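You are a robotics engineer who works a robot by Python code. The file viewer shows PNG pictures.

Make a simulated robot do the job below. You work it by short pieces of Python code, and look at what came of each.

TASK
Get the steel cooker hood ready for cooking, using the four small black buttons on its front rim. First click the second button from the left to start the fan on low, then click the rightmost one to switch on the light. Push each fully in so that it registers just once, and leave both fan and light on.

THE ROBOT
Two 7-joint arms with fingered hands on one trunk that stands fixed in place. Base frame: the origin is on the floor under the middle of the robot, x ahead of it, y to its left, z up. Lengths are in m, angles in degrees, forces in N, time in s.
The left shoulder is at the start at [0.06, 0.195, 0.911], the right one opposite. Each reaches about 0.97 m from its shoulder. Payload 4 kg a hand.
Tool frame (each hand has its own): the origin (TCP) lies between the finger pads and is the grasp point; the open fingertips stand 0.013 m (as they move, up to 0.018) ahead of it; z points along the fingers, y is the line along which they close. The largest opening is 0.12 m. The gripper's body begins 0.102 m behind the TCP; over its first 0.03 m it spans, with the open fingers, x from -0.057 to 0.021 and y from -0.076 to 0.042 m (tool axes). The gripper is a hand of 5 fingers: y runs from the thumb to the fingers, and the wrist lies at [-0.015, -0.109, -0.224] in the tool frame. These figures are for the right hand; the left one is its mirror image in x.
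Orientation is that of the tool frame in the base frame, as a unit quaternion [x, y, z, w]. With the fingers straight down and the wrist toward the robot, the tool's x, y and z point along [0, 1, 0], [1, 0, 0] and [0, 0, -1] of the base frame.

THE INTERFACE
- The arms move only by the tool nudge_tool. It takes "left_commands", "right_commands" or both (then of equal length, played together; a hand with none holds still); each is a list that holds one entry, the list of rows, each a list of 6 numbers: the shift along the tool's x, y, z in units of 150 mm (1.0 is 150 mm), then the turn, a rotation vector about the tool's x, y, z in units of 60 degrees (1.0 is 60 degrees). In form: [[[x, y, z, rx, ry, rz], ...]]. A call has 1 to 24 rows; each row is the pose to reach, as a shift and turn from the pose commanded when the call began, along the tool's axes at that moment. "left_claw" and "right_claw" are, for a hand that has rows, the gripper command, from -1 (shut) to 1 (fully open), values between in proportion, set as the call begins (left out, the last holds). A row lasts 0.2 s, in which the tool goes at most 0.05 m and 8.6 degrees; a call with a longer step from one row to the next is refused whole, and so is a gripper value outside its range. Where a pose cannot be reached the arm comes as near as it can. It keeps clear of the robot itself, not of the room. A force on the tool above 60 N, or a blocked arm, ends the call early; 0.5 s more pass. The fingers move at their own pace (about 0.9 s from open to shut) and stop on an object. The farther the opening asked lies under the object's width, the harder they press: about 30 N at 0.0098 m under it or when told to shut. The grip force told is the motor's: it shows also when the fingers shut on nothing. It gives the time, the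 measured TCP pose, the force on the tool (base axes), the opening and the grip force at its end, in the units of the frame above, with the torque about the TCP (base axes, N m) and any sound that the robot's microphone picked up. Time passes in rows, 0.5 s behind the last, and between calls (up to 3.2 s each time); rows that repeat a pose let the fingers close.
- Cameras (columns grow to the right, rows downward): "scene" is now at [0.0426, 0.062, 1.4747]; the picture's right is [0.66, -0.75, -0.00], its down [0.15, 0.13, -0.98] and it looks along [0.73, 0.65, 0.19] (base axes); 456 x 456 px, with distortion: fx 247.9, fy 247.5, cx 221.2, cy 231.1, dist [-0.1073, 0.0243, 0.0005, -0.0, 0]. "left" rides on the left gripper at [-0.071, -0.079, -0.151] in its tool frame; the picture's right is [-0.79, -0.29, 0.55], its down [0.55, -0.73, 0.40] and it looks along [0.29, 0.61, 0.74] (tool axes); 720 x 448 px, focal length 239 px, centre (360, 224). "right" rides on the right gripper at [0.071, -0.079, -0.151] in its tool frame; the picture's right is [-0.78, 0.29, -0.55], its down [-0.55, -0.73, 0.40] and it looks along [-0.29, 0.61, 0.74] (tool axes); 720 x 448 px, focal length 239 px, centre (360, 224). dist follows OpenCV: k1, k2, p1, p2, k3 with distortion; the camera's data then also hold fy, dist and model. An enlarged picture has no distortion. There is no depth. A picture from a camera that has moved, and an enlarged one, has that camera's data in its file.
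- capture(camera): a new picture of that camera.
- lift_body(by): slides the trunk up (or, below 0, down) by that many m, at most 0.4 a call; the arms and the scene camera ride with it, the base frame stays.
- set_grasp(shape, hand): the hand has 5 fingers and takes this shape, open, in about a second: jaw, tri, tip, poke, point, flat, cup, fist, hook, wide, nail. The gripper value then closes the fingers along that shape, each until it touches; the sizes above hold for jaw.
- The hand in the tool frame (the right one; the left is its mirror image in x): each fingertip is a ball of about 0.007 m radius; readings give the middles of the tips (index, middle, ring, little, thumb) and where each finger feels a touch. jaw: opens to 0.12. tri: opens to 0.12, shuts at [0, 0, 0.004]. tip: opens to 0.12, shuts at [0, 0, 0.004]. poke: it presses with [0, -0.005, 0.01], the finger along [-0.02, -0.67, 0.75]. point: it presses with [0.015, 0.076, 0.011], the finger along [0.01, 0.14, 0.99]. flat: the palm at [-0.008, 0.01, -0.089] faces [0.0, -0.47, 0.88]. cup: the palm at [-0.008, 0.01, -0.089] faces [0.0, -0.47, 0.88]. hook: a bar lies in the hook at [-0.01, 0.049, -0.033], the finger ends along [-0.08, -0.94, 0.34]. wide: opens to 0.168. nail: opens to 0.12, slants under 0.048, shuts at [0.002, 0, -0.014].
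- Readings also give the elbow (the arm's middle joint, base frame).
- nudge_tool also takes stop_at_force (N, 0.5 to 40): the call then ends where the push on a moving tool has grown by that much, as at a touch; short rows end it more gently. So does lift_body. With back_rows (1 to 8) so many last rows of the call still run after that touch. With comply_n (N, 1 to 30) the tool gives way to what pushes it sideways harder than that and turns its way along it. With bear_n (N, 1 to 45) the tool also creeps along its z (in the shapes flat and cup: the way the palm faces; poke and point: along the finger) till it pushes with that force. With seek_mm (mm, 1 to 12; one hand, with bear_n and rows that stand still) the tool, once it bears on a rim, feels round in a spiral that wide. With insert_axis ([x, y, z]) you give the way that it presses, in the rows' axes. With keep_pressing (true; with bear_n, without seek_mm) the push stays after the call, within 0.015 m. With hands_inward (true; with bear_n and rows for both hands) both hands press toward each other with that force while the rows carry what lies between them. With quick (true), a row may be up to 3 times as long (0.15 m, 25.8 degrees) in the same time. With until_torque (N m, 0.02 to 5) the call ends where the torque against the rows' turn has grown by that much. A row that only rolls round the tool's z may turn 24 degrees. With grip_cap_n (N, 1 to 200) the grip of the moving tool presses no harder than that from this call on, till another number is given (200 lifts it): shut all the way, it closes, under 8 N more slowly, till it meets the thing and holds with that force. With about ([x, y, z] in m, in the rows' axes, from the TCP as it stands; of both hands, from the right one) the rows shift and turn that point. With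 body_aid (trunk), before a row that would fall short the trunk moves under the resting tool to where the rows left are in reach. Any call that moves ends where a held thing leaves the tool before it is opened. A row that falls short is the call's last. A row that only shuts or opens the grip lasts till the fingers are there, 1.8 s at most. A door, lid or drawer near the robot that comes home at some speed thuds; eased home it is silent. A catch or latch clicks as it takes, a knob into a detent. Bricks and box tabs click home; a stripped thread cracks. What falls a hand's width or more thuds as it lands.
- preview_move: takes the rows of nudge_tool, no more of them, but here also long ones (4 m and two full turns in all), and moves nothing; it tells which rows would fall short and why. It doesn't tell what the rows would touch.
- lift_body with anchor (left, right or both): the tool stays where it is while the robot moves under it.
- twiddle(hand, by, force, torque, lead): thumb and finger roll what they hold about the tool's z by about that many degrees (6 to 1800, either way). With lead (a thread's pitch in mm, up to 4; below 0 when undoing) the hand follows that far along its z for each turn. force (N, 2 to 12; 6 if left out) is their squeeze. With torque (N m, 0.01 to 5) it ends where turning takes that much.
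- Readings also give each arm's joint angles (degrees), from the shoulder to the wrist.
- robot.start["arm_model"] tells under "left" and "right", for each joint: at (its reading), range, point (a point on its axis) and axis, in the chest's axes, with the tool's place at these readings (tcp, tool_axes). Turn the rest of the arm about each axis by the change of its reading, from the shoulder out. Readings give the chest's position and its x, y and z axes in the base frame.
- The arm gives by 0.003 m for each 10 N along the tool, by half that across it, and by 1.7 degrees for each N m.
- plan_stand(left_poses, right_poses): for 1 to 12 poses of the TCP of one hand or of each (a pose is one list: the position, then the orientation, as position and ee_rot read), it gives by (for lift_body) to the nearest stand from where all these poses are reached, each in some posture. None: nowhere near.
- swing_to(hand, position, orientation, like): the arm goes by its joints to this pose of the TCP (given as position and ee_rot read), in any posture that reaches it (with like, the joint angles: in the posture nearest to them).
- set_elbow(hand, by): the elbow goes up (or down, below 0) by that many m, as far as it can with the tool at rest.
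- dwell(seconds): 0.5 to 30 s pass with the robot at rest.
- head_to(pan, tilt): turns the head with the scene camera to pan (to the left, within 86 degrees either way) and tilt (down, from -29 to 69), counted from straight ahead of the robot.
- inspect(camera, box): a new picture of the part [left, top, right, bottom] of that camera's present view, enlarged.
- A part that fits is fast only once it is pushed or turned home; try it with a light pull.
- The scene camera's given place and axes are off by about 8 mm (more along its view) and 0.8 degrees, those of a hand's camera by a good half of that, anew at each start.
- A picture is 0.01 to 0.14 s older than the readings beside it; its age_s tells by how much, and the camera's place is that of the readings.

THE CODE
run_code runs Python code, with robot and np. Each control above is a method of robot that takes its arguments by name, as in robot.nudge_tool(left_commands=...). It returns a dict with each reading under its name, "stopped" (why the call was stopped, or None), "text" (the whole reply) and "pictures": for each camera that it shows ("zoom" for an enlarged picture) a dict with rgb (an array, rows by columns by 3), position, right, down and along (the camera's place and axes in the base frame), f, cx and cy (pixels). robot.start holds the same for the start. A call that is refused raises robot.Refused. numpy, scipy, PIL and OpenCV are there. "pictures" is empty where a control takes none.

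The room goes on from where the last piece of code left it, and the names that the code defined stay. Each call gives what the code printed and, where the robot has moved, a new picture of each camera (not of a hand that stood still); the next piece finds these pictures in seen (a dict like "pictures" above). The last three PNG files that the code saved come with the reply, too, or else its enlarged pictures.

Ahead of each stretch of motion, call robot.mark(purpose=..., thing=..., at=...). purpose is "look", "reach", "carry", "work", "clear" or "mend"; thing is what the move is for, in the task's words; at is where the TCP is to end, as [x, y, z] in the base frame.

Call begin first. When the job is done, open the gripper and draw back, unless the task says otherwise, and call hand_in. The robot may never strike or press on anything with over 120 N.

Request:
begin()

```text
The code runs in /workdir/runs/start0.
t: 0.0
left_position: [0.5781, 0.1941, 1.264]
left_ee_rot: [0.707, 0.707, 0.0, 0.0]
left_contact_force: [1.2, -0.6, -0.1]
left_moment: [0.02, -0.03, -0.03]
left_finger_gap: 0.1194
left_gripper_force: 0.1
left_shape: jaw
left_fingertips: [[-0.0064, 0.0666, 0.0057], [0.0113, 0.0676, 0.0049], [0.0287, 0.0674, -0.0008], [0.043, 0.0695, -0.0181], [-0.0004, -0.067, 0.0014]]
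left_joint angles: [-25.1, 22.4, 12.6, 38.8, -39.9, 93.6, 17.1]
left_elbow: [0.2114, 0.2285, 1.2317]
right_position: [0.578, -0.1949, 1.2362]
right_ee_rot: [0.707, 0.707, -0.001, 0.0]
right_contact_force: [0.0, 0.3, 0.0]
right_moment: [-0.03, 0.04, -0.01]
right_finger_gap: 0.1199
right_gripper_force: 0.0
right_shape: jaw
right_fingertips: [[0.0061, 0.0674, 0.0052], [-0.0112, 0.0669, 0.0042], [-0.0283, 0.0686, -0.0003], [-0.0432, 0.069, -0.0178], [0.0005, -0.0675, 0.0023]]
right_joint angles: [-24.2, 16.0, 9.3, 53.4, -36.3, 85.7, 20.3]
right_elbow: [0.178, -0.2517, 1.2389]
trunk travel left (down, up): [-0.333, 0.257]
chest position: [0.0018, -0.0002, 0.9103]
chest axes: [[1.0, 0.0, -0.0017], [0.0, 1.0, 0.0], [0.0017, 0.0, 1.0]]
head pan, tilt: [41.6, -11.3]
at 0 s; pictures: scene, right, left
```

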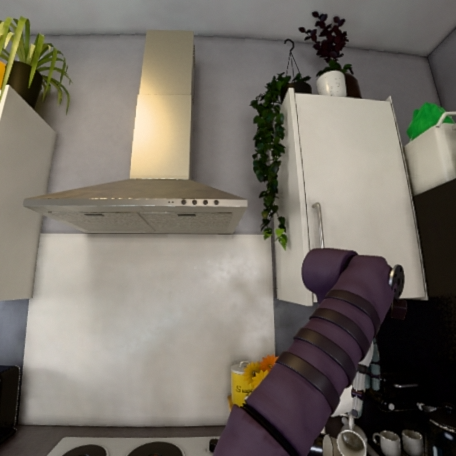

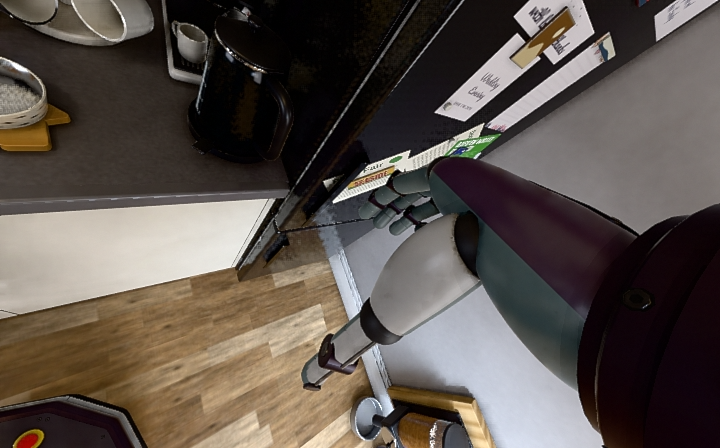

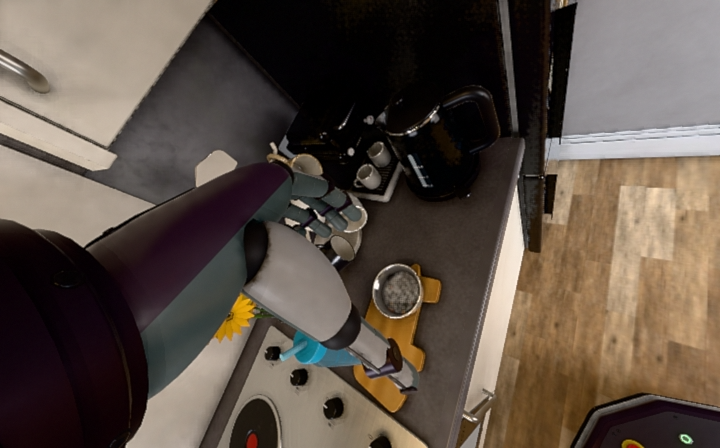

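```python
import json
print(robot.start.keys())
print(robot.start["arm_model"])
for k,v in robot.start["pictures"].items():
    print(k,{a:b for a,b in v.items() if a!='rgb'})
r=robot.inspect(camera="scene",box=[160,165,240,245])
print(r["text"])
print({a:b for a,b in r["pictures"]["zoom"].items() if a!='rgb'}, r["pictures"]["zoom"]["rgb"].shape)
z1=r["pictures"]["zoom"]
r=robot.inspect(camera="scene",box=[10,100,270,300])
z2=r["pictures"]["zoom"]
print({a:b for a,b in r["pictures"]["zoom"].items() if a!='rgb'}, r["pictures"]["zoom"]["rgb"].shape)
```

```text
dict_keys(['stopped', 'text', 't', 'left_position', 'left_ee_rot', 'left_contact_force', 'left_moment', 'left_finger_gap', 'left_gripper_force', 'left_shape', 'left_fingertips', 'left_joint angles', 'left_elbow', 'right_position', 'right_ee_rot', 'right_contact_force', 'right_moment', 'right_finger_gap', 'right_gripper_force', 'right_shape', 'right_fingertips', 'right_joint angles', 'right_elbow', 'trunk travel left (down, up)', 'chest position', 'chest axes', 'head pan, tilt', 'pictures', 'arm_model'])
{'left': {'at': [-25.08, 22.39, 12.59, 38.83, -39.89, 93.64, 17.08], 'range': [[-129.0, 129.0], [-84.0, 118.0], [-147.0, 147.0], [2.0, 147.0], [-164.0, 164.0], [-115.0, 115.0], [-172.0, 172.0]], 'point': [[0.0587, 0.1377, -0.1557], [0.0584, 0.1947, 0.0004], [0.0947, 0.2122, 0.0981], [0.2067, 0.2276, 0.3205], [0.2753, 0.2181, 0.4176], [0.4642, 0.2097, 0.5798], [0.5065, 0.2097, 0.524]], 'axis': [[-0.0016, 0.3429, 0.9394], [0.4244, 0.8508, -0.3099], [-0.3434, -0.1654, -0.9245], [0.5969, 0.7216, -0.3508], [-0.7222, 0.2927, -0.6267], [0.2339, 0.956, 0.177], [-0.6038, 0.0001, 0.7971]], 'slides': [False, False, False, False, False, False, False], 'tcp': [0.5734, 0.1947, 0.3564], 'tool_axes': [[-0.0002, 1.0, -0.0003], [1.0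, 0.0002, 0.0025], [0.0025, -0.0003, -1.0]]}, 'right': {'at': [-24.16, 16.03, 9.26, 53.42, -36.33, 85.65, 20.28], 'range': [[-129.0, 129.0], [-84.0, 118.0], [-147.0, 147.0], [2.0, 147.0], [-164.0, 164.0], [-115.0, 115.0], [-172.0, 172.0]], 'point': [[0.0587, -0.1376, -0.1557], [0.0584, -0.1946, 0.0004], [0.0849, -0.2182, 0.1], [0.1768, -0.2508, 0.3296], [0.2559, -0.2319, 0.4168], [0.4642, -0.2096, 0.5516], [0.5065, -0.2096, 0.4958]], 'axis': [[0.0016, 0.3429, -0.9394], [-0.4098, 0.8571, 0.3121], [0.2504, -0.2234, 0.9421], [-0.5457, 0.7712, 0.3279], [0.7914, 0.3456, 0.5043], [-0.2764, 0.938, -0.2092], [0.6037, 0.0001, -0.7972]], 'slides': [False, False, False, False, False, False, False], 'tcp': [0.5734, -0.1946, 0.3282], 'tool_axes': [[-0.0001, 1.0, 0.0001], [1.0, 0.0001, 0.0024], [0.0024, 0.0001, -1.0]]}}
scene {'position': array([0.0426, 0.062 , 1.4747]), 'right': array([ 0.6633, -0.7483, -0.0012]), 'down': array([ 0.1451,  0.1302, -0.9808]), 'along': array([0.7341, 0.6505, 0.1949]), 'f': 247.9, 'cx': 221.2, 'cy': 231.1, 'fy': 247.5, 'dist': array([-0.1073,  0.0243,  0.0005, -0.    ,  0.    ]), 'model': 'radial', 'age_s': 0.024}
right {'position': array([ 0.4979, -0.1227,  1.386 ]), 'right': array([ 0.2926, -0.7843,  0.5471]), 'down': array([-0.7354, -0.5503, -0.3955]), 'along': array([ 0.6112, -0.2866, -0.7378]), 'f': 239.0, 'cx': 360.0, 'cy': 224.0, 'age_s': 0.037}
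left {'position': array([0.4988, 0.124 , 1.4163]), 'right': array([-0.29  , -0.7852, -0.5471]), 'down': array([-0.7354,  0.5486, -0.3976]), 'along': array([ 0.6124,  0.2871, -0.7365]), 'f': 239.0, 'cx': 360.0, 'cy': 224.0, 'age_s': 0.031}
5.61 times; it has an f, cx and cy of its own
{'position': array([0.0426, 0.062 , 1.4747]), 'right': array([ 0.6633, -0.7483, -0.0012]), 'down': array([ 0.1451,  0.1302, -0.9808]), 'along': array([0.7341, 0.6505, 0.1949]), 'f': 1390.9, 'cx': 349.0, 'cy': 377.1, 'age_s': 0.024} (456, 456, 3)
{'position': array([0.0426, 0.062 , 1.4747]), 'right': array([ 0.6633, -0.7483, -0.0012]), 'down': array([ 0.1451,  0.1302, -0.9808]), 'along': array([0.7341, 0.6505, 0.1949]), 'f': 397.9, 'cx': 374.8, 'cy': 284.5, 'age_s': 0.024} (456, 456, 3)
at 0 s; pictures: 002_zoom.png, 003_zoom.png
```

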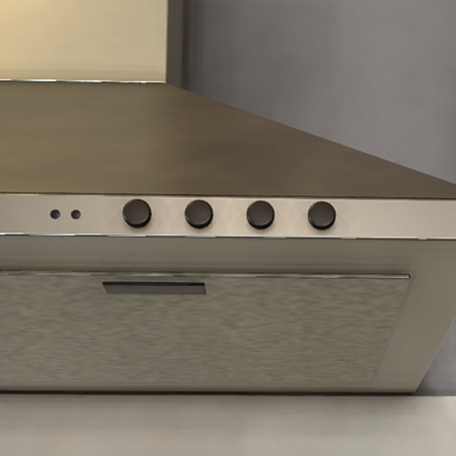

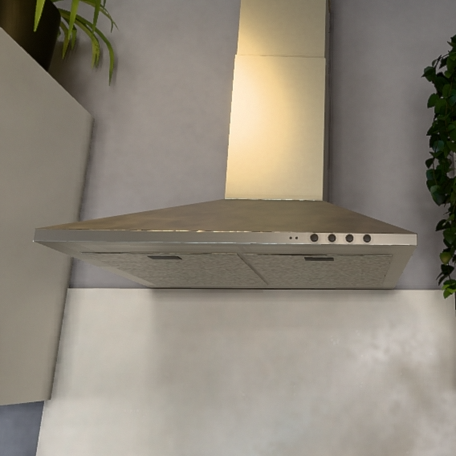

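```python
import cv2
from PIL import Image
from scipy.spatial.transform import Rotation as Rot
np.set_printoptions(precision=4,suppress=True)
def ray(c,u,v):
    if 'dist' in c and c.get('dist') is not None:
        K=np.array([[c['f'],0,c['cx']],[0,c.get('fy',c['f']),c['cy']],[0,0,1]])
        x,y=cv2.undistortPoints(np.array([[[u,v]]],float),K,np.array(c['dist']))[0,0]
    else:
        x,y=(u-c['cx'])/c['f'],(v-c['cy'])/c['f']
    d=np.array(c['along'])+x*np.array(c['right'])+y*np.array(c['down'])
    return np.array(c['position']),d/np.linalg.norm(d)
def proj(c,p):
    q=np.array(p)-c['position']; q=np.array([q@c['right'],q@c['down'],q@c['along']])
    if 'dist' in c and c.get('dist') is not None:
        K=np.array([[c['f'],0,c['cx']],[0,c.get('fy',c['f']),c['cy']],[0,0,1]])
        return cv2.projectPoints(q[None],np.zeros(3),np.zeros(3),K,np.array(c['dist']))[0][0,0]
    return np.array([c['cx']+c['f']*q[0]/q[2],c['cy']+c['f']*q[1]/q[2]])
def tri(rays):
    A=np.zeros((3,3));b=np.zeros(3)
    for o,d in rays:
        M=np.eye(3)-np.outer(d,d);A+=M;b+=M@o
    p=np.linalg.solve(A,b)
    return p,[float(np.linalg.norm(np.cross(p-o,d))) for o,d in rays]
def atz(r,z):
    o,d=r;return o+d*(z-o[2])/d[2]
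def save(c,name,s=2):
    im=Image.fromarray(c['rgb']);im.resize((im.width*s,im.height*s),Image.LANCZOS).save(name)
S0=robot.start['pictures']['scene'];L0=robot.start['pictures']['left'];R0=robot.start['pictures']['right']
for z in (1.62,1.66,1.70):
    a=atz(ray(z2,35,241),z);b=atz(ray(z2,416,246),z)
    print(z,a,b,np.linalg.norm(a-b),np.degrees(np.arctan2(*(b-a)[1::-1])))
    a=atz(ray(z2,153,288),z);b=atz(ray(z2,394,290),z)
    print('  back',a,b,np.linalg.norm(a-b),np.degrees(np.arctan2(*(b-a)[1::-1])))
for uv in [(137,212),(199,213),(260,214),(321,214)]:
    print(ray(z1,*uv))
save(S0,'s0.png');save(L0,'l0.png')
r=robot.inspect(camera="scene",box=[256,160,456,360]);z3=r['pictures']['zoom'];save(z3,'z3.png')
```

```text
1.62 [0.1154 0.6733 1.62  ] [0.4382 0.3431 1.62  ] 0.46178699410752244 -45.638204269234365
  back [0.3268 0.8927 1.62  ] [0.6582 0.5559 1.62  ] 0.47255514864109044 -45.460072524512974
1.66 [0.1354 0.8415 1.66  ] [0.5471 0.4205 1.66  ] 0.5889134893883261 -45.638204269234365
  back [0.405  1.1214 1.66  ] [0.8277 0.6918 1.66  ] 0.6026460360852991 -45.46007252451298
1.7 [0.1554 1.0098 1.7   ] [0.6561 0.4979 1.7   ] 0.7160399846691304 -45.63820426923436
  back [0.4833 1.3501 1.7   ] [0.9972 0.8278 1.7   ] 0.7327369235295085 -45.460072524512974
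(array([0.0426, 0.062 , 1.4747]), array([0.6046, 0.7355, 0.3058]))
(array([0.0426, 0.062 , 1.4747]), array([0.6373, 0.7069, 0.3068]))
(array([0.0426, 0.062 , 1.4747]), array([0.6687, 0.6771, 0.3073]))
(array([0.0426, 0.062 , 1.4747]), array([0.6988, 0.6457, 0.3078]))
at 0 s; pictures: s0.png, l0.png, z3.png
```

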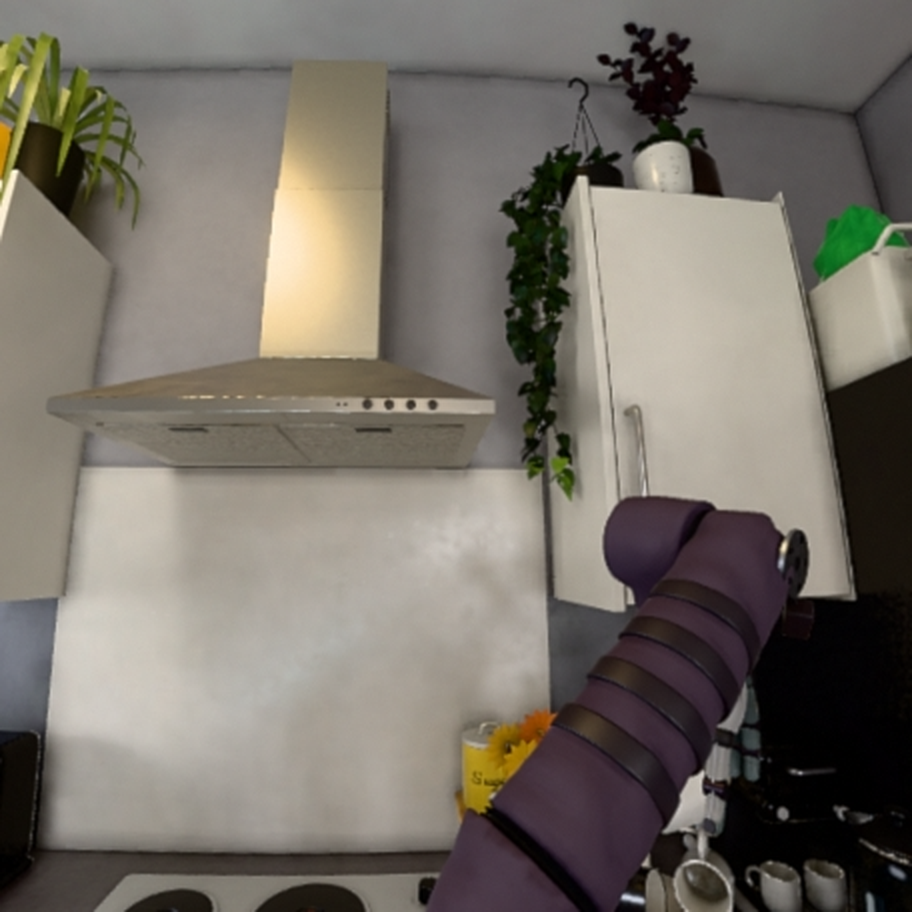

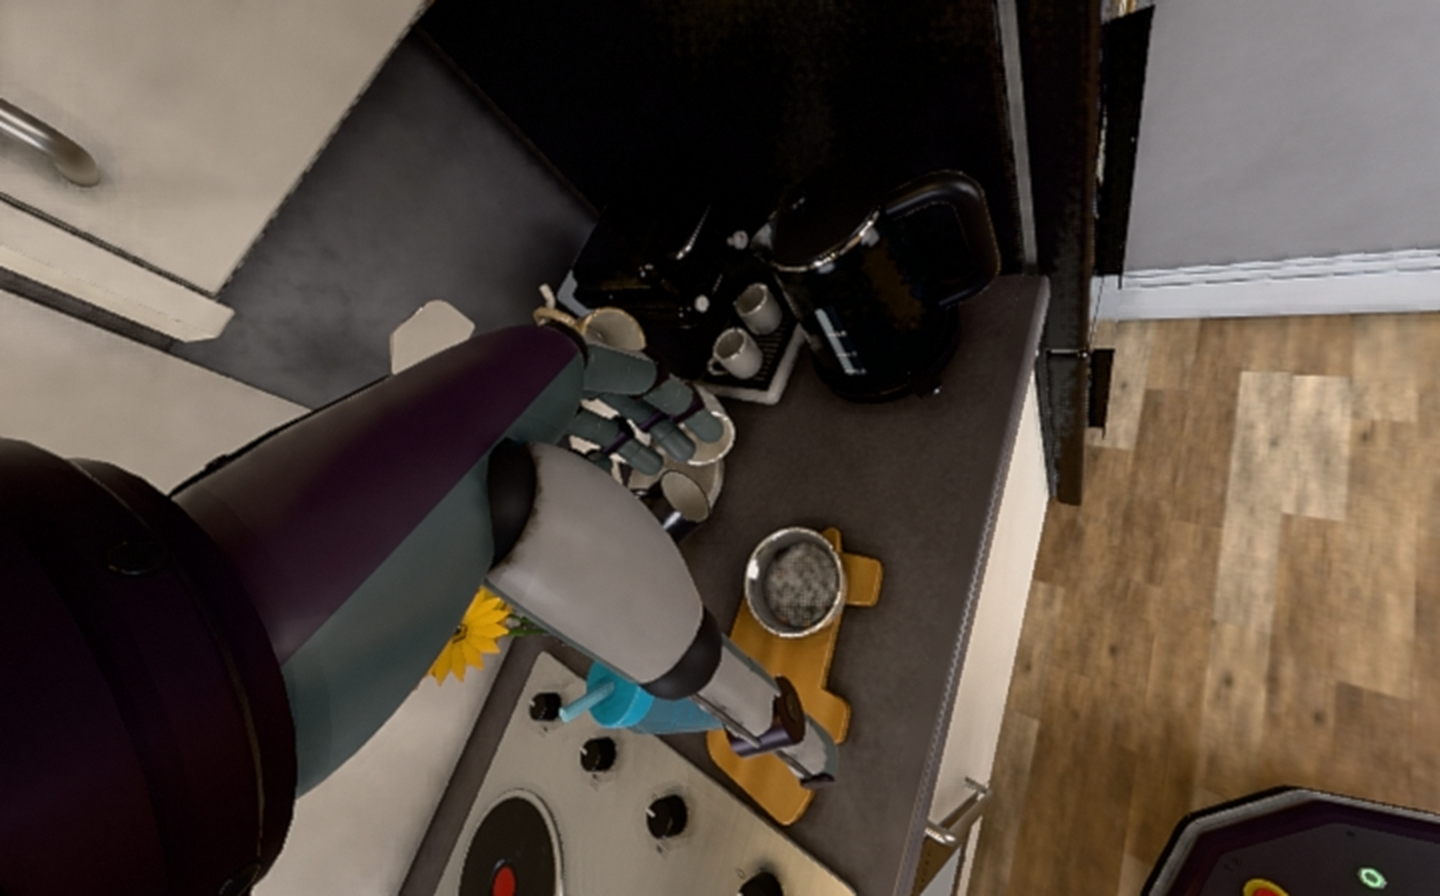

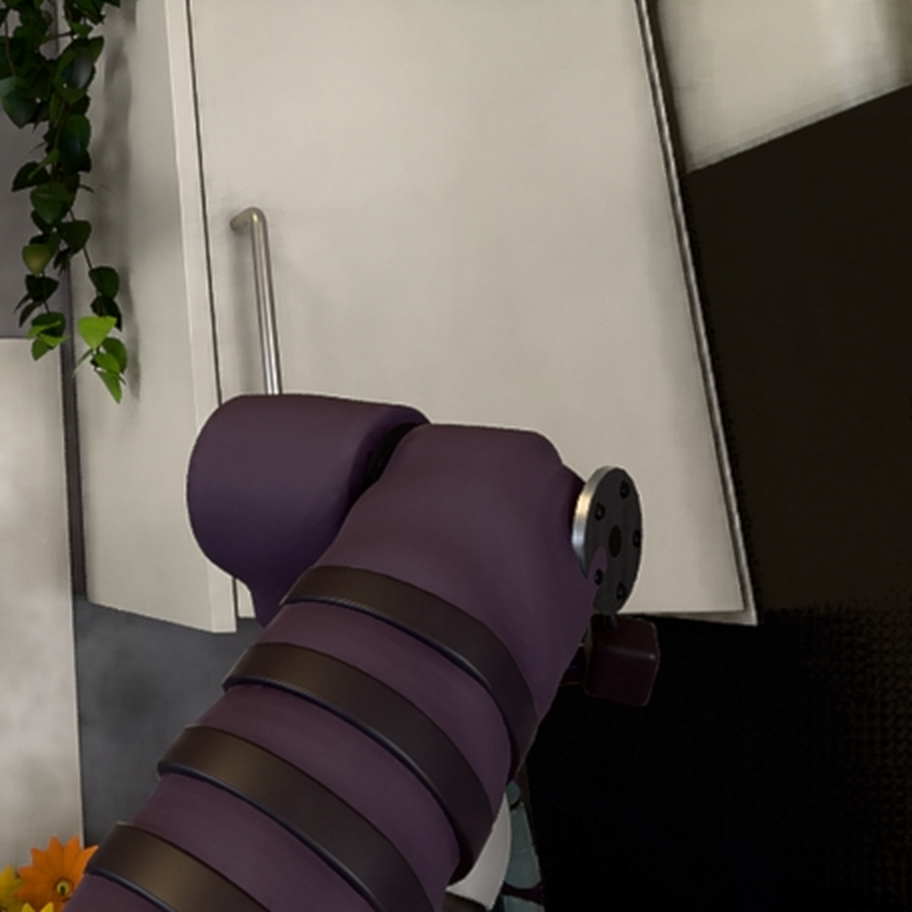

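```python
a=np.radians(44.45);N=np.array([np.cos(a),np.sin(a),0]);T=np.array([np.sin(a),-np.cos(a),0]);Z=np.array([0,0,1.])
def w(p):p=np.array(p);return np.array([p@T,p@N,p[2]])
def uw(q):return q[0]*T+q[1]*N+q[2]*Z
for name,s,l in [('cab front',(625,610),(234,314)),('cab back',(555,596),(186,342)),('knob',(428,890),(545,705)),('cup1',(775,872),(738,352)),('cup2',(822,868),(757,305))]:
    p,e=tri([ray(S0,s[0]/2,s[1]/2),ray(L0,l[0]/2,l[1]/2)]);print(name,p,w(p),e)
st=robot.start
print('L',w(st['left_position']),'R',w(st['right_position']),'cam',w(S0['position']))
for z in (1.64,1.66,1.68):
    print(z,[w(atz(ray(z1,*uv),z+0.005)) for uv in [(137,212),(199,213),(260,214),(321,214)]])
    print(w(atz(ray(z2,35,241),z-0.006)),w(atz(ray(z2,416,246),z-0.006)))
# counter front edge from left cam
for uv in [(1046,283),(915,890)]:
    print(w(atz(ray(L0,uv[0]/2,uv[1]/2),0.9)))
for uv in [(0,203),(290,190)]:
    print(w(atz(ray(R0,*uv),0.9)))
save(R0,'r0.png')
```

```text
cab front [0.7694 0.3503 1.3999] [0.2887 0.7946 1.3999] [0.00033240098613902987, 0.0003324009861389447]
cab back [0.9841 0.5843 1.3997] [0.2721 1.1117 1.3997] [0.00017254024883031676, 0.00017254024883011049]
knob [0.7126 0.695  0.9129] [0.0029 0.9954 0.9129] [0.008309840018018997, 0.008309840018018646]
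cup1 [0.9643 0.2103 0.9954] [0.5252 0.8356 0.9954] [0.005254553222916281, 0.005254553222916377]
cup2 [1.0179 0.1563 0.9943] [0.6012 0.8361 0.9943] [0.007535061735919293, 0.007535061735919327]
L [0.2663 0.5486 1.264 ] R [0.5439 0.2761 1.2362] cam [-0.0144  0.0738  1.4747]
1.64 [array([-0.071 ,  0.6009,  1.645 ]), array([-0.0468,  0.6011,  1.645 ]), array([-0.0228,  0.6012,  1.645 ]), array([0.0013, 0.6001, 1.645 ])]
[-0.437   0.6001  1.634 ] [0.0693 0.5993 1.634 ]
1.66 [array([-0.0777,  0.6628,  1.665 ]), array([-0.0506,  0.663 ,  1.665 ]), array([-0.0238,  0.6632,  1.665 ]), array([0.0031, 0.6619, 1.665 ])]
[-0.49    0.6661  1.654 ] [0.0798 0.6653 1.654 ]
1.68 [array([-0.0843,  0.7247,  1.685 ]), array([-0.0544,  0.7249,  1.685 ]), array([-0.0247,  0.7251,  1.685 ]), array([0.005 , 0.7237, 1.685 ])]
[-0.5431  0.7322  1.674 ] [0.0903 0.7312 1.674 ]
[0.6753 0.5335 0.9   ]
[0.0785 0.5204 0.9   ]
[0.2744 0.5331 0.9   ]
[0.6822 0.5379 0.9   ]
at 0 s; pictures: r0.png
```

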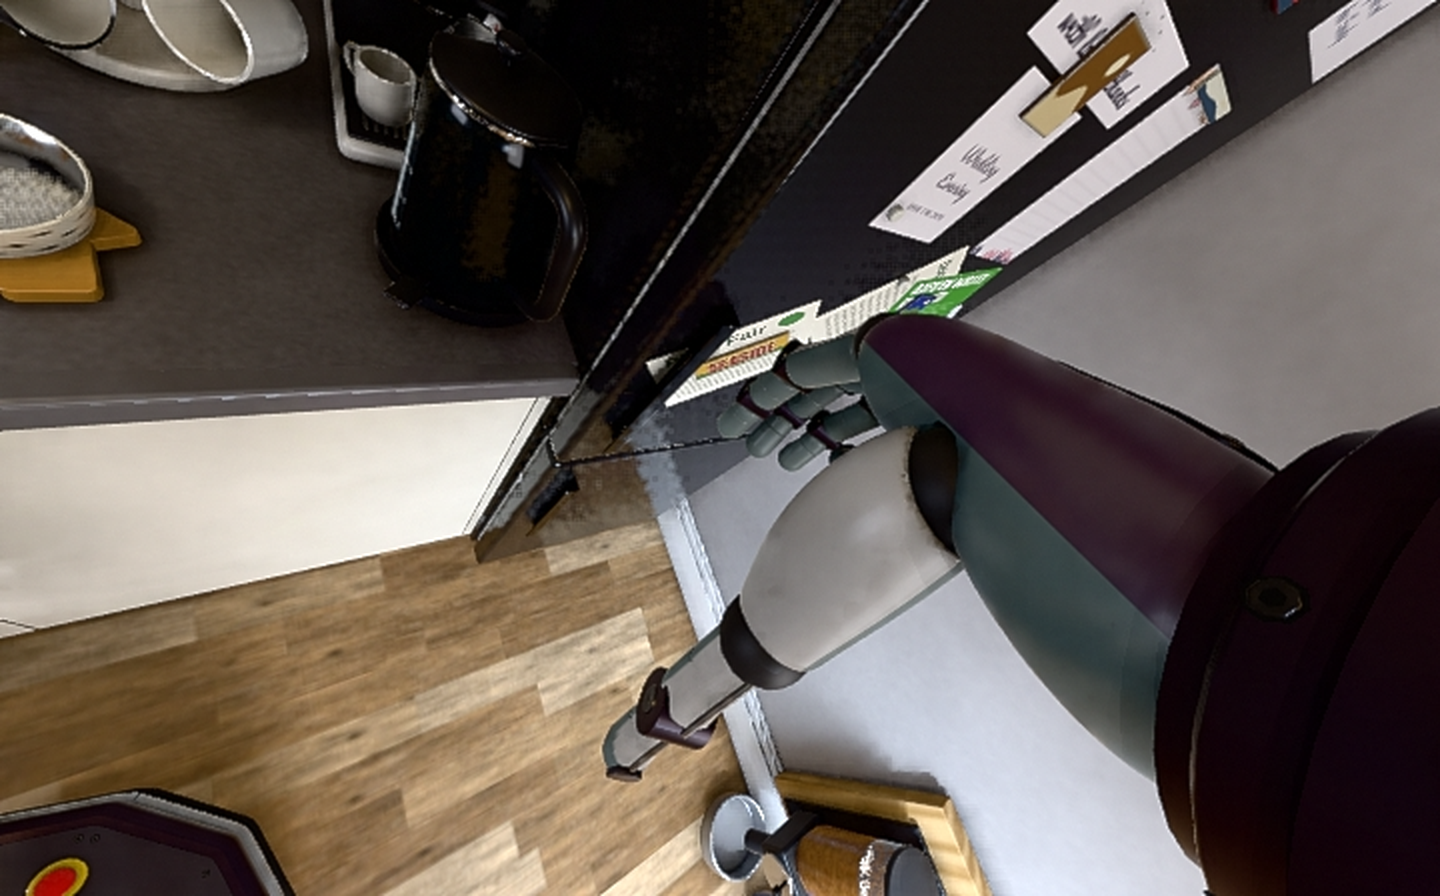

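```python
TIP=np.array([-0.015,0.076,0.011]);FD=np.array([-0.01,0.14,0.99]);FD/=np.linalg.norm(FD)
def Rpoint(pitch=0):
    # finger along N (pitched up by pitch), tool y up
    f=N*np.cos(np.radians(pitch))+Z*np.sin(np.radians(pitch))
    up=np.cross(T,f)
    y=np.array([0,1,0.]);y=y-FD*(y@FD);y/=np.linalg.norm(y)
    A=np.stack([FD,y,np.cross(FD,y)],1);B=np.stack([f,up,np.cross(f,up)],1)
    return Rot.from_matrix(B@A.T)
RG=Rpoint(0);print(RG.as_matrix(),RG.as_quat())
def row(p0,R0_,p,R):
    return list(R0_.inv().apply(p-p0)/0.15)+list(np.degrees((R0_.inv()*R).as_rotvec())/60)
p0=np.array(st['left_position']);Q0=Rot.from_quat(st['left_ee_rot'])
poses=[]
for q in [(-0.052,0.60,1.67),(-0.052,0.70,1.67),(0.003,0.70,1.67)]:
    p=uw(q)-RG.apply(TIP);poses.append(list(p)+list(RG.as_quat()))
print(poses)
print(robot.plan_stand(left_poses=poses))
for lift in (0,0.24):
    rows=[row(p0,Q0,np.array(P[:3])-lift*Z,RG) for P in poses]
    print(lift,robot.preview_move(left_commands=[rows])['text'])
```

```text
[[-0.7074  0.1     0.6997]
 [ 0.7068  0.098   0.7006]
 [ 0.0014  0.9901 -0.14  ]] [0.2892 0.6974 0.6061 0.2503]
[[np.float64(0.36599817059420564), np.float64(0.4527370930326009), np.float64(1.596309924819813), np.float64(0.28920872903240413), np.float64(0.6973964015920724), np.float64(0.6060803152026454), np.float64(0.25032623039096824)], [np.float64(0.437384354215397), np.float64(0.522765749938196), np.float64(1.596309924819813), np.float64(0.28920872903240413), np.float64(0.6973964015920724), np.float64(0.6060803152026454), np.float64(0.25032623039096824)], [np.float64(0.47590011551347433), np.float64(0.4835033489465408), np.float64(1.596309924819813), np.float64(0.28920872903240413), np.float64(0.6973964015920724), np.float64(0.6060803152026454), np.float64(0.25032623039096824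)]]
{'stopped': None, 'text': 'by: 0.1', 'by': 0.1, 'pictures': {}}
0 every row is in reach
left fingertips at the last pose, as now bent (base frame): [[0.489, 0.49, 1.663], [0.477, 0.502, 1.663], [0.461, 0.511, 1.665], [0.438, 0.509, 1.668], [0.469, 0.479, 1.531]]
0.24 every row is in reach
left fingertips at the last pose, as now bent (base frame): [[0.489, 0.49, 1.423], [0.477, 0.502, 1.423], [0.461, 0.511, 1.425], [0.438, 0.509, 1.428], [0.469, 0.479, 1.291]]
at 0 s; pictures: scene
```

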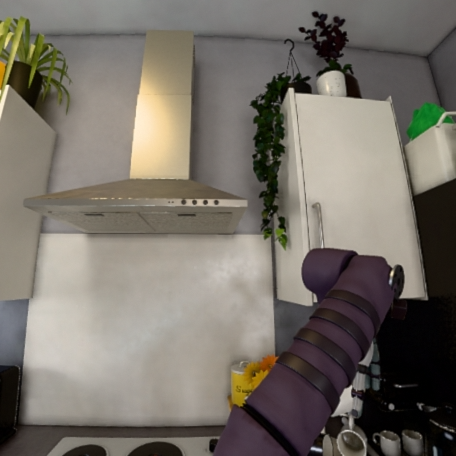

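```python
r=robot.inspect(camera="scene",box=[155,165,231,241]);zA=r['pictures']['zoom'];save(zA,'zA.png')
robot.mark(purpose="reach",thing="second button from the left on the cooker hood",at=[0.578,0.194,1.494])
r=robot.lift_body(by=0.23);print(r['text']);cur=r
c=robot.capture(camera="scene")['pictures']['scene'];S1=c
uv=proj(c,uw((-0.04,0.68,1.67)));print(uv)
u,v=int(uv[0]),int(uv[1])
zB=robot.inspect(camera="scene",box=[u-42,v-38,u+34,v+38])['pictures']['zoom'];save(zB,'zB.png')
```

```text
t: 3.4
left_position: [0.5798, 0.1945, 1.4928]
left_ee_rot: [0.707, 0.707, 0.0, 0.0]
left_contact_force: [-0.1, 0.4, -0.3]
left_moment: [-0.02, -0.02, -0.02]
left_finger_gap: 0.1194
left_gripper_force: 0.1
left_shape: jaw
left_fingertips: [[-0.0064, 0.0666, 0.0057], [0.0113, 0.0676, 0.0049], [0.0287, 0.0674, -0.0008], [0.043, 0.0695, -0.0181], [-0.0004, -0.067, 0.0014]]
left_joint angles: [-25.1, 22.4, 12.5, 38.9, -39.8, 93.5, 17.1]
left_elbow: [0.2082, 0.231, 1.4606]
right_position: [0.5793, -0.196, 1.4645]
right_ee_rot: [0.707, 0.707, -0.001, 0.0]
right_contact_force: [-0.9, 0.3, 0.7]
right_moment: [0.02, 0.04, -0.01]
right_finger_gap: 0.12
right_gripper_force: 0.0
right_shape: jaw
right_fingertips: [[0.0061, 0.0674, 0.0052], [-0.0112, 0.0669, 0.0042], [-0.0283, 0.0686, -0.0003], [-0.0432, 0.069, -0.0178], [0.0005, -0.0675, 0.0023]]
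right_joint angles: [-23.8, 16.0, 9.6, 53.6, -36.4, 85.6, 20.4]
right_elbow: [0.1795, -0.2501, 1.4685]
trunk travel left (down, up): [-0.563, 0.027]
chest position: [0.0028, -0.0006, 1.1401]
chest axes: [[1.0, 0.0, -0.0018], [0.0, 1.0, 0.0001], [0.0018, -0.0001, 1.0]]
head pan, tilt: [41.6, -11.3]
[197.481  294.6889]
at 3 s; pictures: scene, right, left, zA.png, zB.png
```

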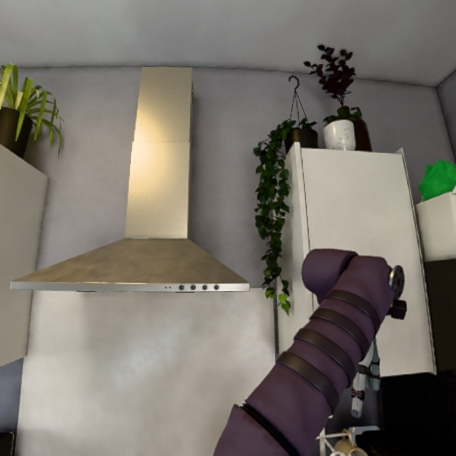

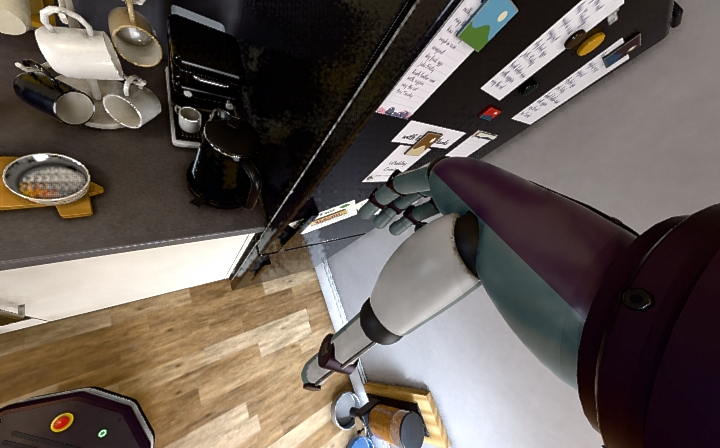

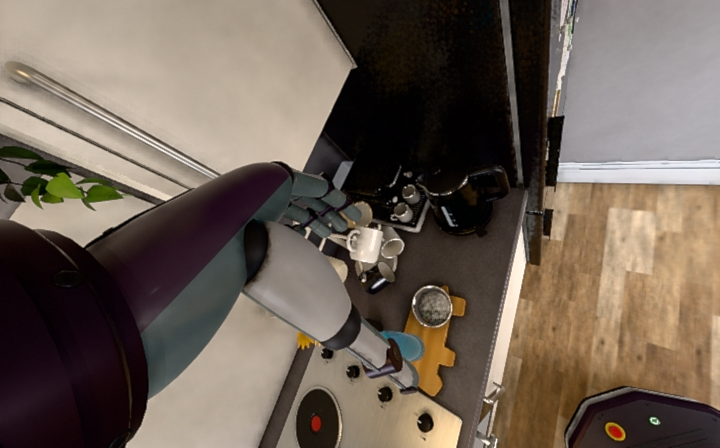

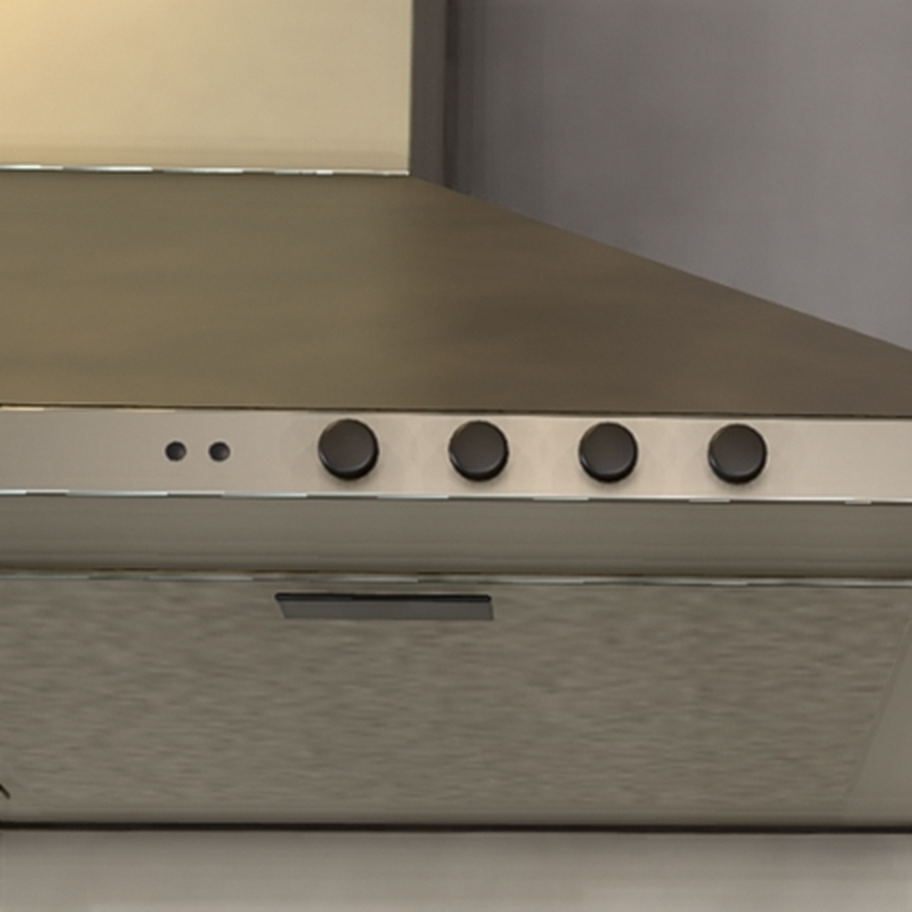

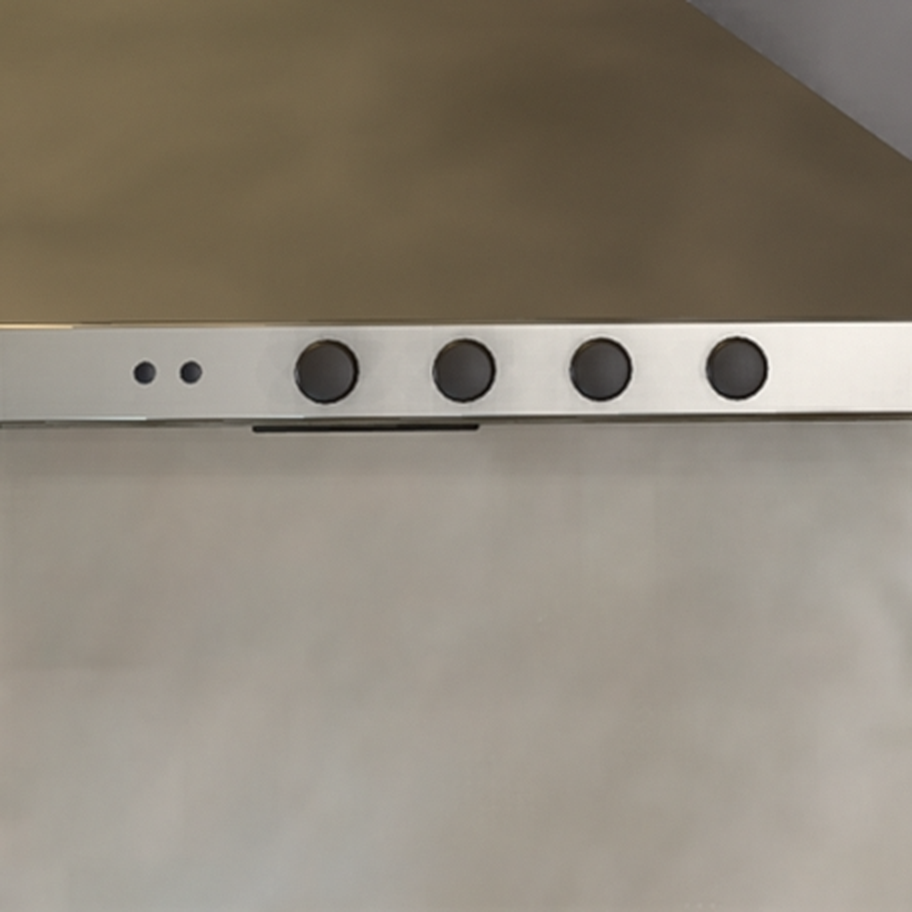

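```python
A=[(175.5,451),(219.5,451.5),(348,446),(478,447.5),(608,449),(737,450.5)]
B=[(144.5,373),(190.5,372.5),(325,372),(464,371),(601.5,370.5),(737.5,370)]
PB=[]
for a_,b_ in zip(A,B):
    p,e=tri([ray(zA,a_[0]/2-.25,a_[1]/2-.25),ray(zB,b_[0]/2-.25,b_[1]/2-.25)]);PB.append(p);print(p,w(p),e)
print(zB['position'],zB['f'])
p0=np.array(cur['left_position']);Q0=Rot.from_quat(cur['left_ee_rot'])
def fk(q,chest,side='left'):
    m=robot.start['arm_model'][side]
    pts=[np.array(x) for x in m['point']];ax=[np.array(x) for x in m['axis']]
    tcp=np.array(m['tcp']);Rm=np.array(m['tool_axes']).T
    for i in range(7):
        R=Rot.from_rotvec(ax[i]/np.linalg.norm(ax[i])*np.radians(q[i]-m['at'][i]))
        for j in range(i+1,7):
            pts[j]=pts[i]+R.apply(pts[j]-pts[i]);ax[j]=R.apply(ax[j])
        tcp=pts[i]+R.apply(tcp-pts[i]);Rm=R.as_matrix()@Rm
    return [x+chest for x in pts],tcp+chest,Rm
def path(p0,Q0,p1,Q1,n,via=None):
    rv=(Q0.inv()*Q1).as_rotvec();out=[]
    for i in range(1,n+1):
        x=i/n;s=0.5*x+0.5*(3*x*x-2*x**3)
        p=p0+(p1-p0)*s if via is None else (1-s)**2*p0+2*s*(1-s)*via+s*s*p1
        out.append((p,Q0*Rot.from_rotvec(rv*s)))
    return out
tgt=PB[3]-N*0.05
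p1=tgt-RG.apply(TIP)
print(np.degrees((Q0.inv()*RG).magnitude()),np.linalg.norm(p1-p0))
P=path(p0,Q0,p1,RG,16)
for p,R in P: print(w(p),w(p+R.apply(TIP)),w(p+R.apply([0.015,-0.109,-0.224])))
rows=[row(p0,Q0,p,R) for p,R in P]
print(robot.preview_move(left_commands=[rows])['text'])
```

```text
[0.434  0.5997 1.685 ] [-0.1242  0.7298  1.685 ] [0.00045255175024277067, 0.0004525517502427658]
[0.4412 0.5926 1.6851] [-0.1141  0.7299  1.6851] [0.00041903841676407046, 0.0004190384167640318]
[0.4586 0.5677 1.6852] [-0.0841  0.725   1.6852] [0.00036592729872471374, 0.0003659272987247902]
[0.4798 0.5463 1.6854] [-0.054   0.725   1.6854] [0.0006037146345785391, 0.0006037146345784356]
[0.5007 0.5246 1.6854] [-0.0239  0.7248  1.6854] [0.0006845147282825285, 0.0006845147282822665]
[0.5215 0.5031 1.6854] [0.006  0.7246 1.6854] [0.0007193792674811245, 0.0007193792674809422]
[0.0431 0.062  1.7045] 1437.5
91.52483880600818 0.37112064989689036
[0.2548 0.5539 1.4972] [0.3178 0.5996 1.4897] [0.1651 0.4734 1.7157]
[0.239  0.5588 1.5028] [0.3007 0.6067 1.4999] [0.1464 0.4618 1.7133]
[0.2202 0.5645 1.5094] [0.2802 0.6147 1.5121] [0.1252 0.4487 1.709 ]
[0.1989 0.5711 1.5169] [0.2566 0.6231 1.5261] [0.1024 0.4348 1.7024]
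[0.1757 0.5782 1.5252] [0.2306 0.6316 1.5413] [0.0791 0.421  1.6932]
[0.151  0.5858 1.5339] [0.2026 0.6397 1.5576] [0.056  0.4083 1.6814]
[0.1253 0.5937 1.543 ] [0.1731 0.6472 1.5743] [0.0338 0.3975 1.6672]
[0.0991 0.6017 1.5522] [0.1428 0.6538 1.5911] [0.0132 0.3893 1.6511]
[0.073  0.6098 1.5615] [0.1123 0.6594 1.6075] [-0.0056  0.3842  1.6336]
[0.0473 0.6177 1.5706] [0.0822 0.664  1.6231] [-0.0224  0.3823  1.6157]
[0.0226 0.6253 1.5793] [0.0531 0.6676 1.6376] [-0.0371  0.3837  1.5981]
[-0.0006  0.6324  1.5875] [0.0258 0.6704 1.6506] [-0.0497  0.3878  1.5814]
[-0.0219  0.6389  1.595 ] [0.0009 0.6723 1.662 ] [-0.0604  0.394   1.5664]
[-0.0407  0.6447  1.6017] [-0.0211  0.6736  1.6717] [-0.0693  0.4015  1.5535]
[-0.0565  0.6496  1.6073] [-0.0396  0.6745  1.6795] [-0.0763  0.4092  1.543 ]
[-0.0689  0.6534  1.6117] [-0.054   0.675   1.6854] [-0.0816  0.4162  1.5351]
every row is in reach
left fingertips at the last pose, as now bent (base frame): [[0.429, 0.513, 1.68], [0.417, 0.525, 1.68], [0.402, 0.533, 1.681], [0.379, 0.531, 1.685], [0.409, 0.502, 1.547]]
at 3 s; pictures: scene
```

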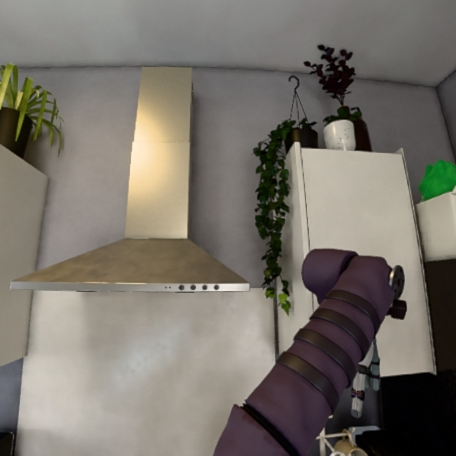

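```python
robot.mark(purpose="reach",thing="second button from the left on the cooker hood",at=[float(x) for x in p1])
r=robot.set_grasp(shape="point",hand="left");print(r['left_fingertips'],r['left_position'],r['left_finger_gap'])
p0=np.array(r['left_position']);Q0=Rot.from_quat(r['left_ee_rot'])
P=path(p0,Q0,p1,RG,16)
rows=[row(p0,Q0,p,R) for p,R in P]
r=robot.nudge_tool(left_commands=[rows]);print(r['text']);cur=r
cmd_p,cmd_R=p1.copy(),RG
def tipnow(r):
    return np.array(r['left_position'])+Rot.from_quat(r['left_ee_rot']).apply(r['left_fingertips'][0])
print(w(tipnow(cur)),w(cur['left_position'])-w(p1))
def look(tag,P=None):
    P=PB[3] if P is None else P
    c=robot.capture(camera="scene")['pictures']['scene']
    u,v=proj(c,P).astype(int)
    zs=robot.inspect(camera="scene",box=[int(u-38),int(v-38),int(u+38),int(v+38)])['pictures']['zoom'];save(zs,f'zs{tag}.png')
    c=robot.capture(camera="left")['pictures']['left']
    u,v=proj(c,P).astype(int)
    zl=robot.inspect(camera="left",box=[int(u-100),int(max(0,v-60)),int(u+100),int(max(0,v-60)+124)])['pictures']['zoom'];save(zl,f'zl{tag}.png')
    return zs,zl
zs1,zl1=look(1)
```

```text
[[-0.0139, 0.0786, 0.0025], [0.0097, -0.0116, -0.0655], [0.0237, -0.0127, -0.0705], [0.0382, -0.0129, -0.0732], [-0.0246, 0.0558, -0.0261]] [0.5778, 0.1945, 1.494] 0.0001
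t: 9.6
left_position: [0.4162, 0.506, 1.6133]
left_ee_rot: [0.288, 0.7, 0.604, 0.25]
left_contact_force: [-1.2, -0.8, 0.1]
left_moment: [0.01, -0.05, 0.03]
left_finger_gap: 0.114
left_gripper_force: 0.0
left_shape: point
left_fingertips: [[-0.0147, 0.0758, 0.0048], [0.0092, -0.0111, -0.0692], [0.0235, -0.013, -0.0741], [0.0365, -0.0121, -0.0791], [-0.0189, 0.0462, -0.0305]]
left_joint angles: [-17.5, -35.4, -17.6, 116.9, -153.5, 46.9, 108.5]
left_elbow: [-0.1071, 0.3628, 1.4091]
right_position: [0.578, -0.1948, 1.4663]
right_ee_rot: [0.707, 0.707, -0.001, 0.0]
right_contact_force: [0.6, 0.1, -0.2]
right_moment: [-0.02, 0.06, 0.0]
right_finger_gap: 0.12
right_gripper_force: 0.0
right_shape: jaw
right_fingertips: [[0.0061, 0.0674, 0.0052], [-0.0112, 0.0669, 0.0042], [-0.0283, 0.0686, -0.0003], [-0.0432, 0.069, -0.0178], [0.0005, -0.0675, 0.0023]]
right_joint angles: [-23.9, 16.3, 9.7, 53.1, -36.5, 85.8, 20.3]
right_elbow: [0.179, -0.2495, 1.47]
left joints allow a turn about the tool's z of: [320.0, -100.0]
trunk travel left (down, up): [-0.563, 0.027]
chest position: [0.0006, 0.0006, 1.14]
chest axes: [[1.0, 0.0, -0.0007], [0.0, 1.0, -0.0006], [0.0007, 0.0006, 1.0]]
head pan, tilt: [41.6, -11.3]
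[-0.0554  0.6674  1.6876] [-0.0009 -0.0019  0.0016]
at 10 s; pictures: scene, left, zs1.png, zl1.png
```

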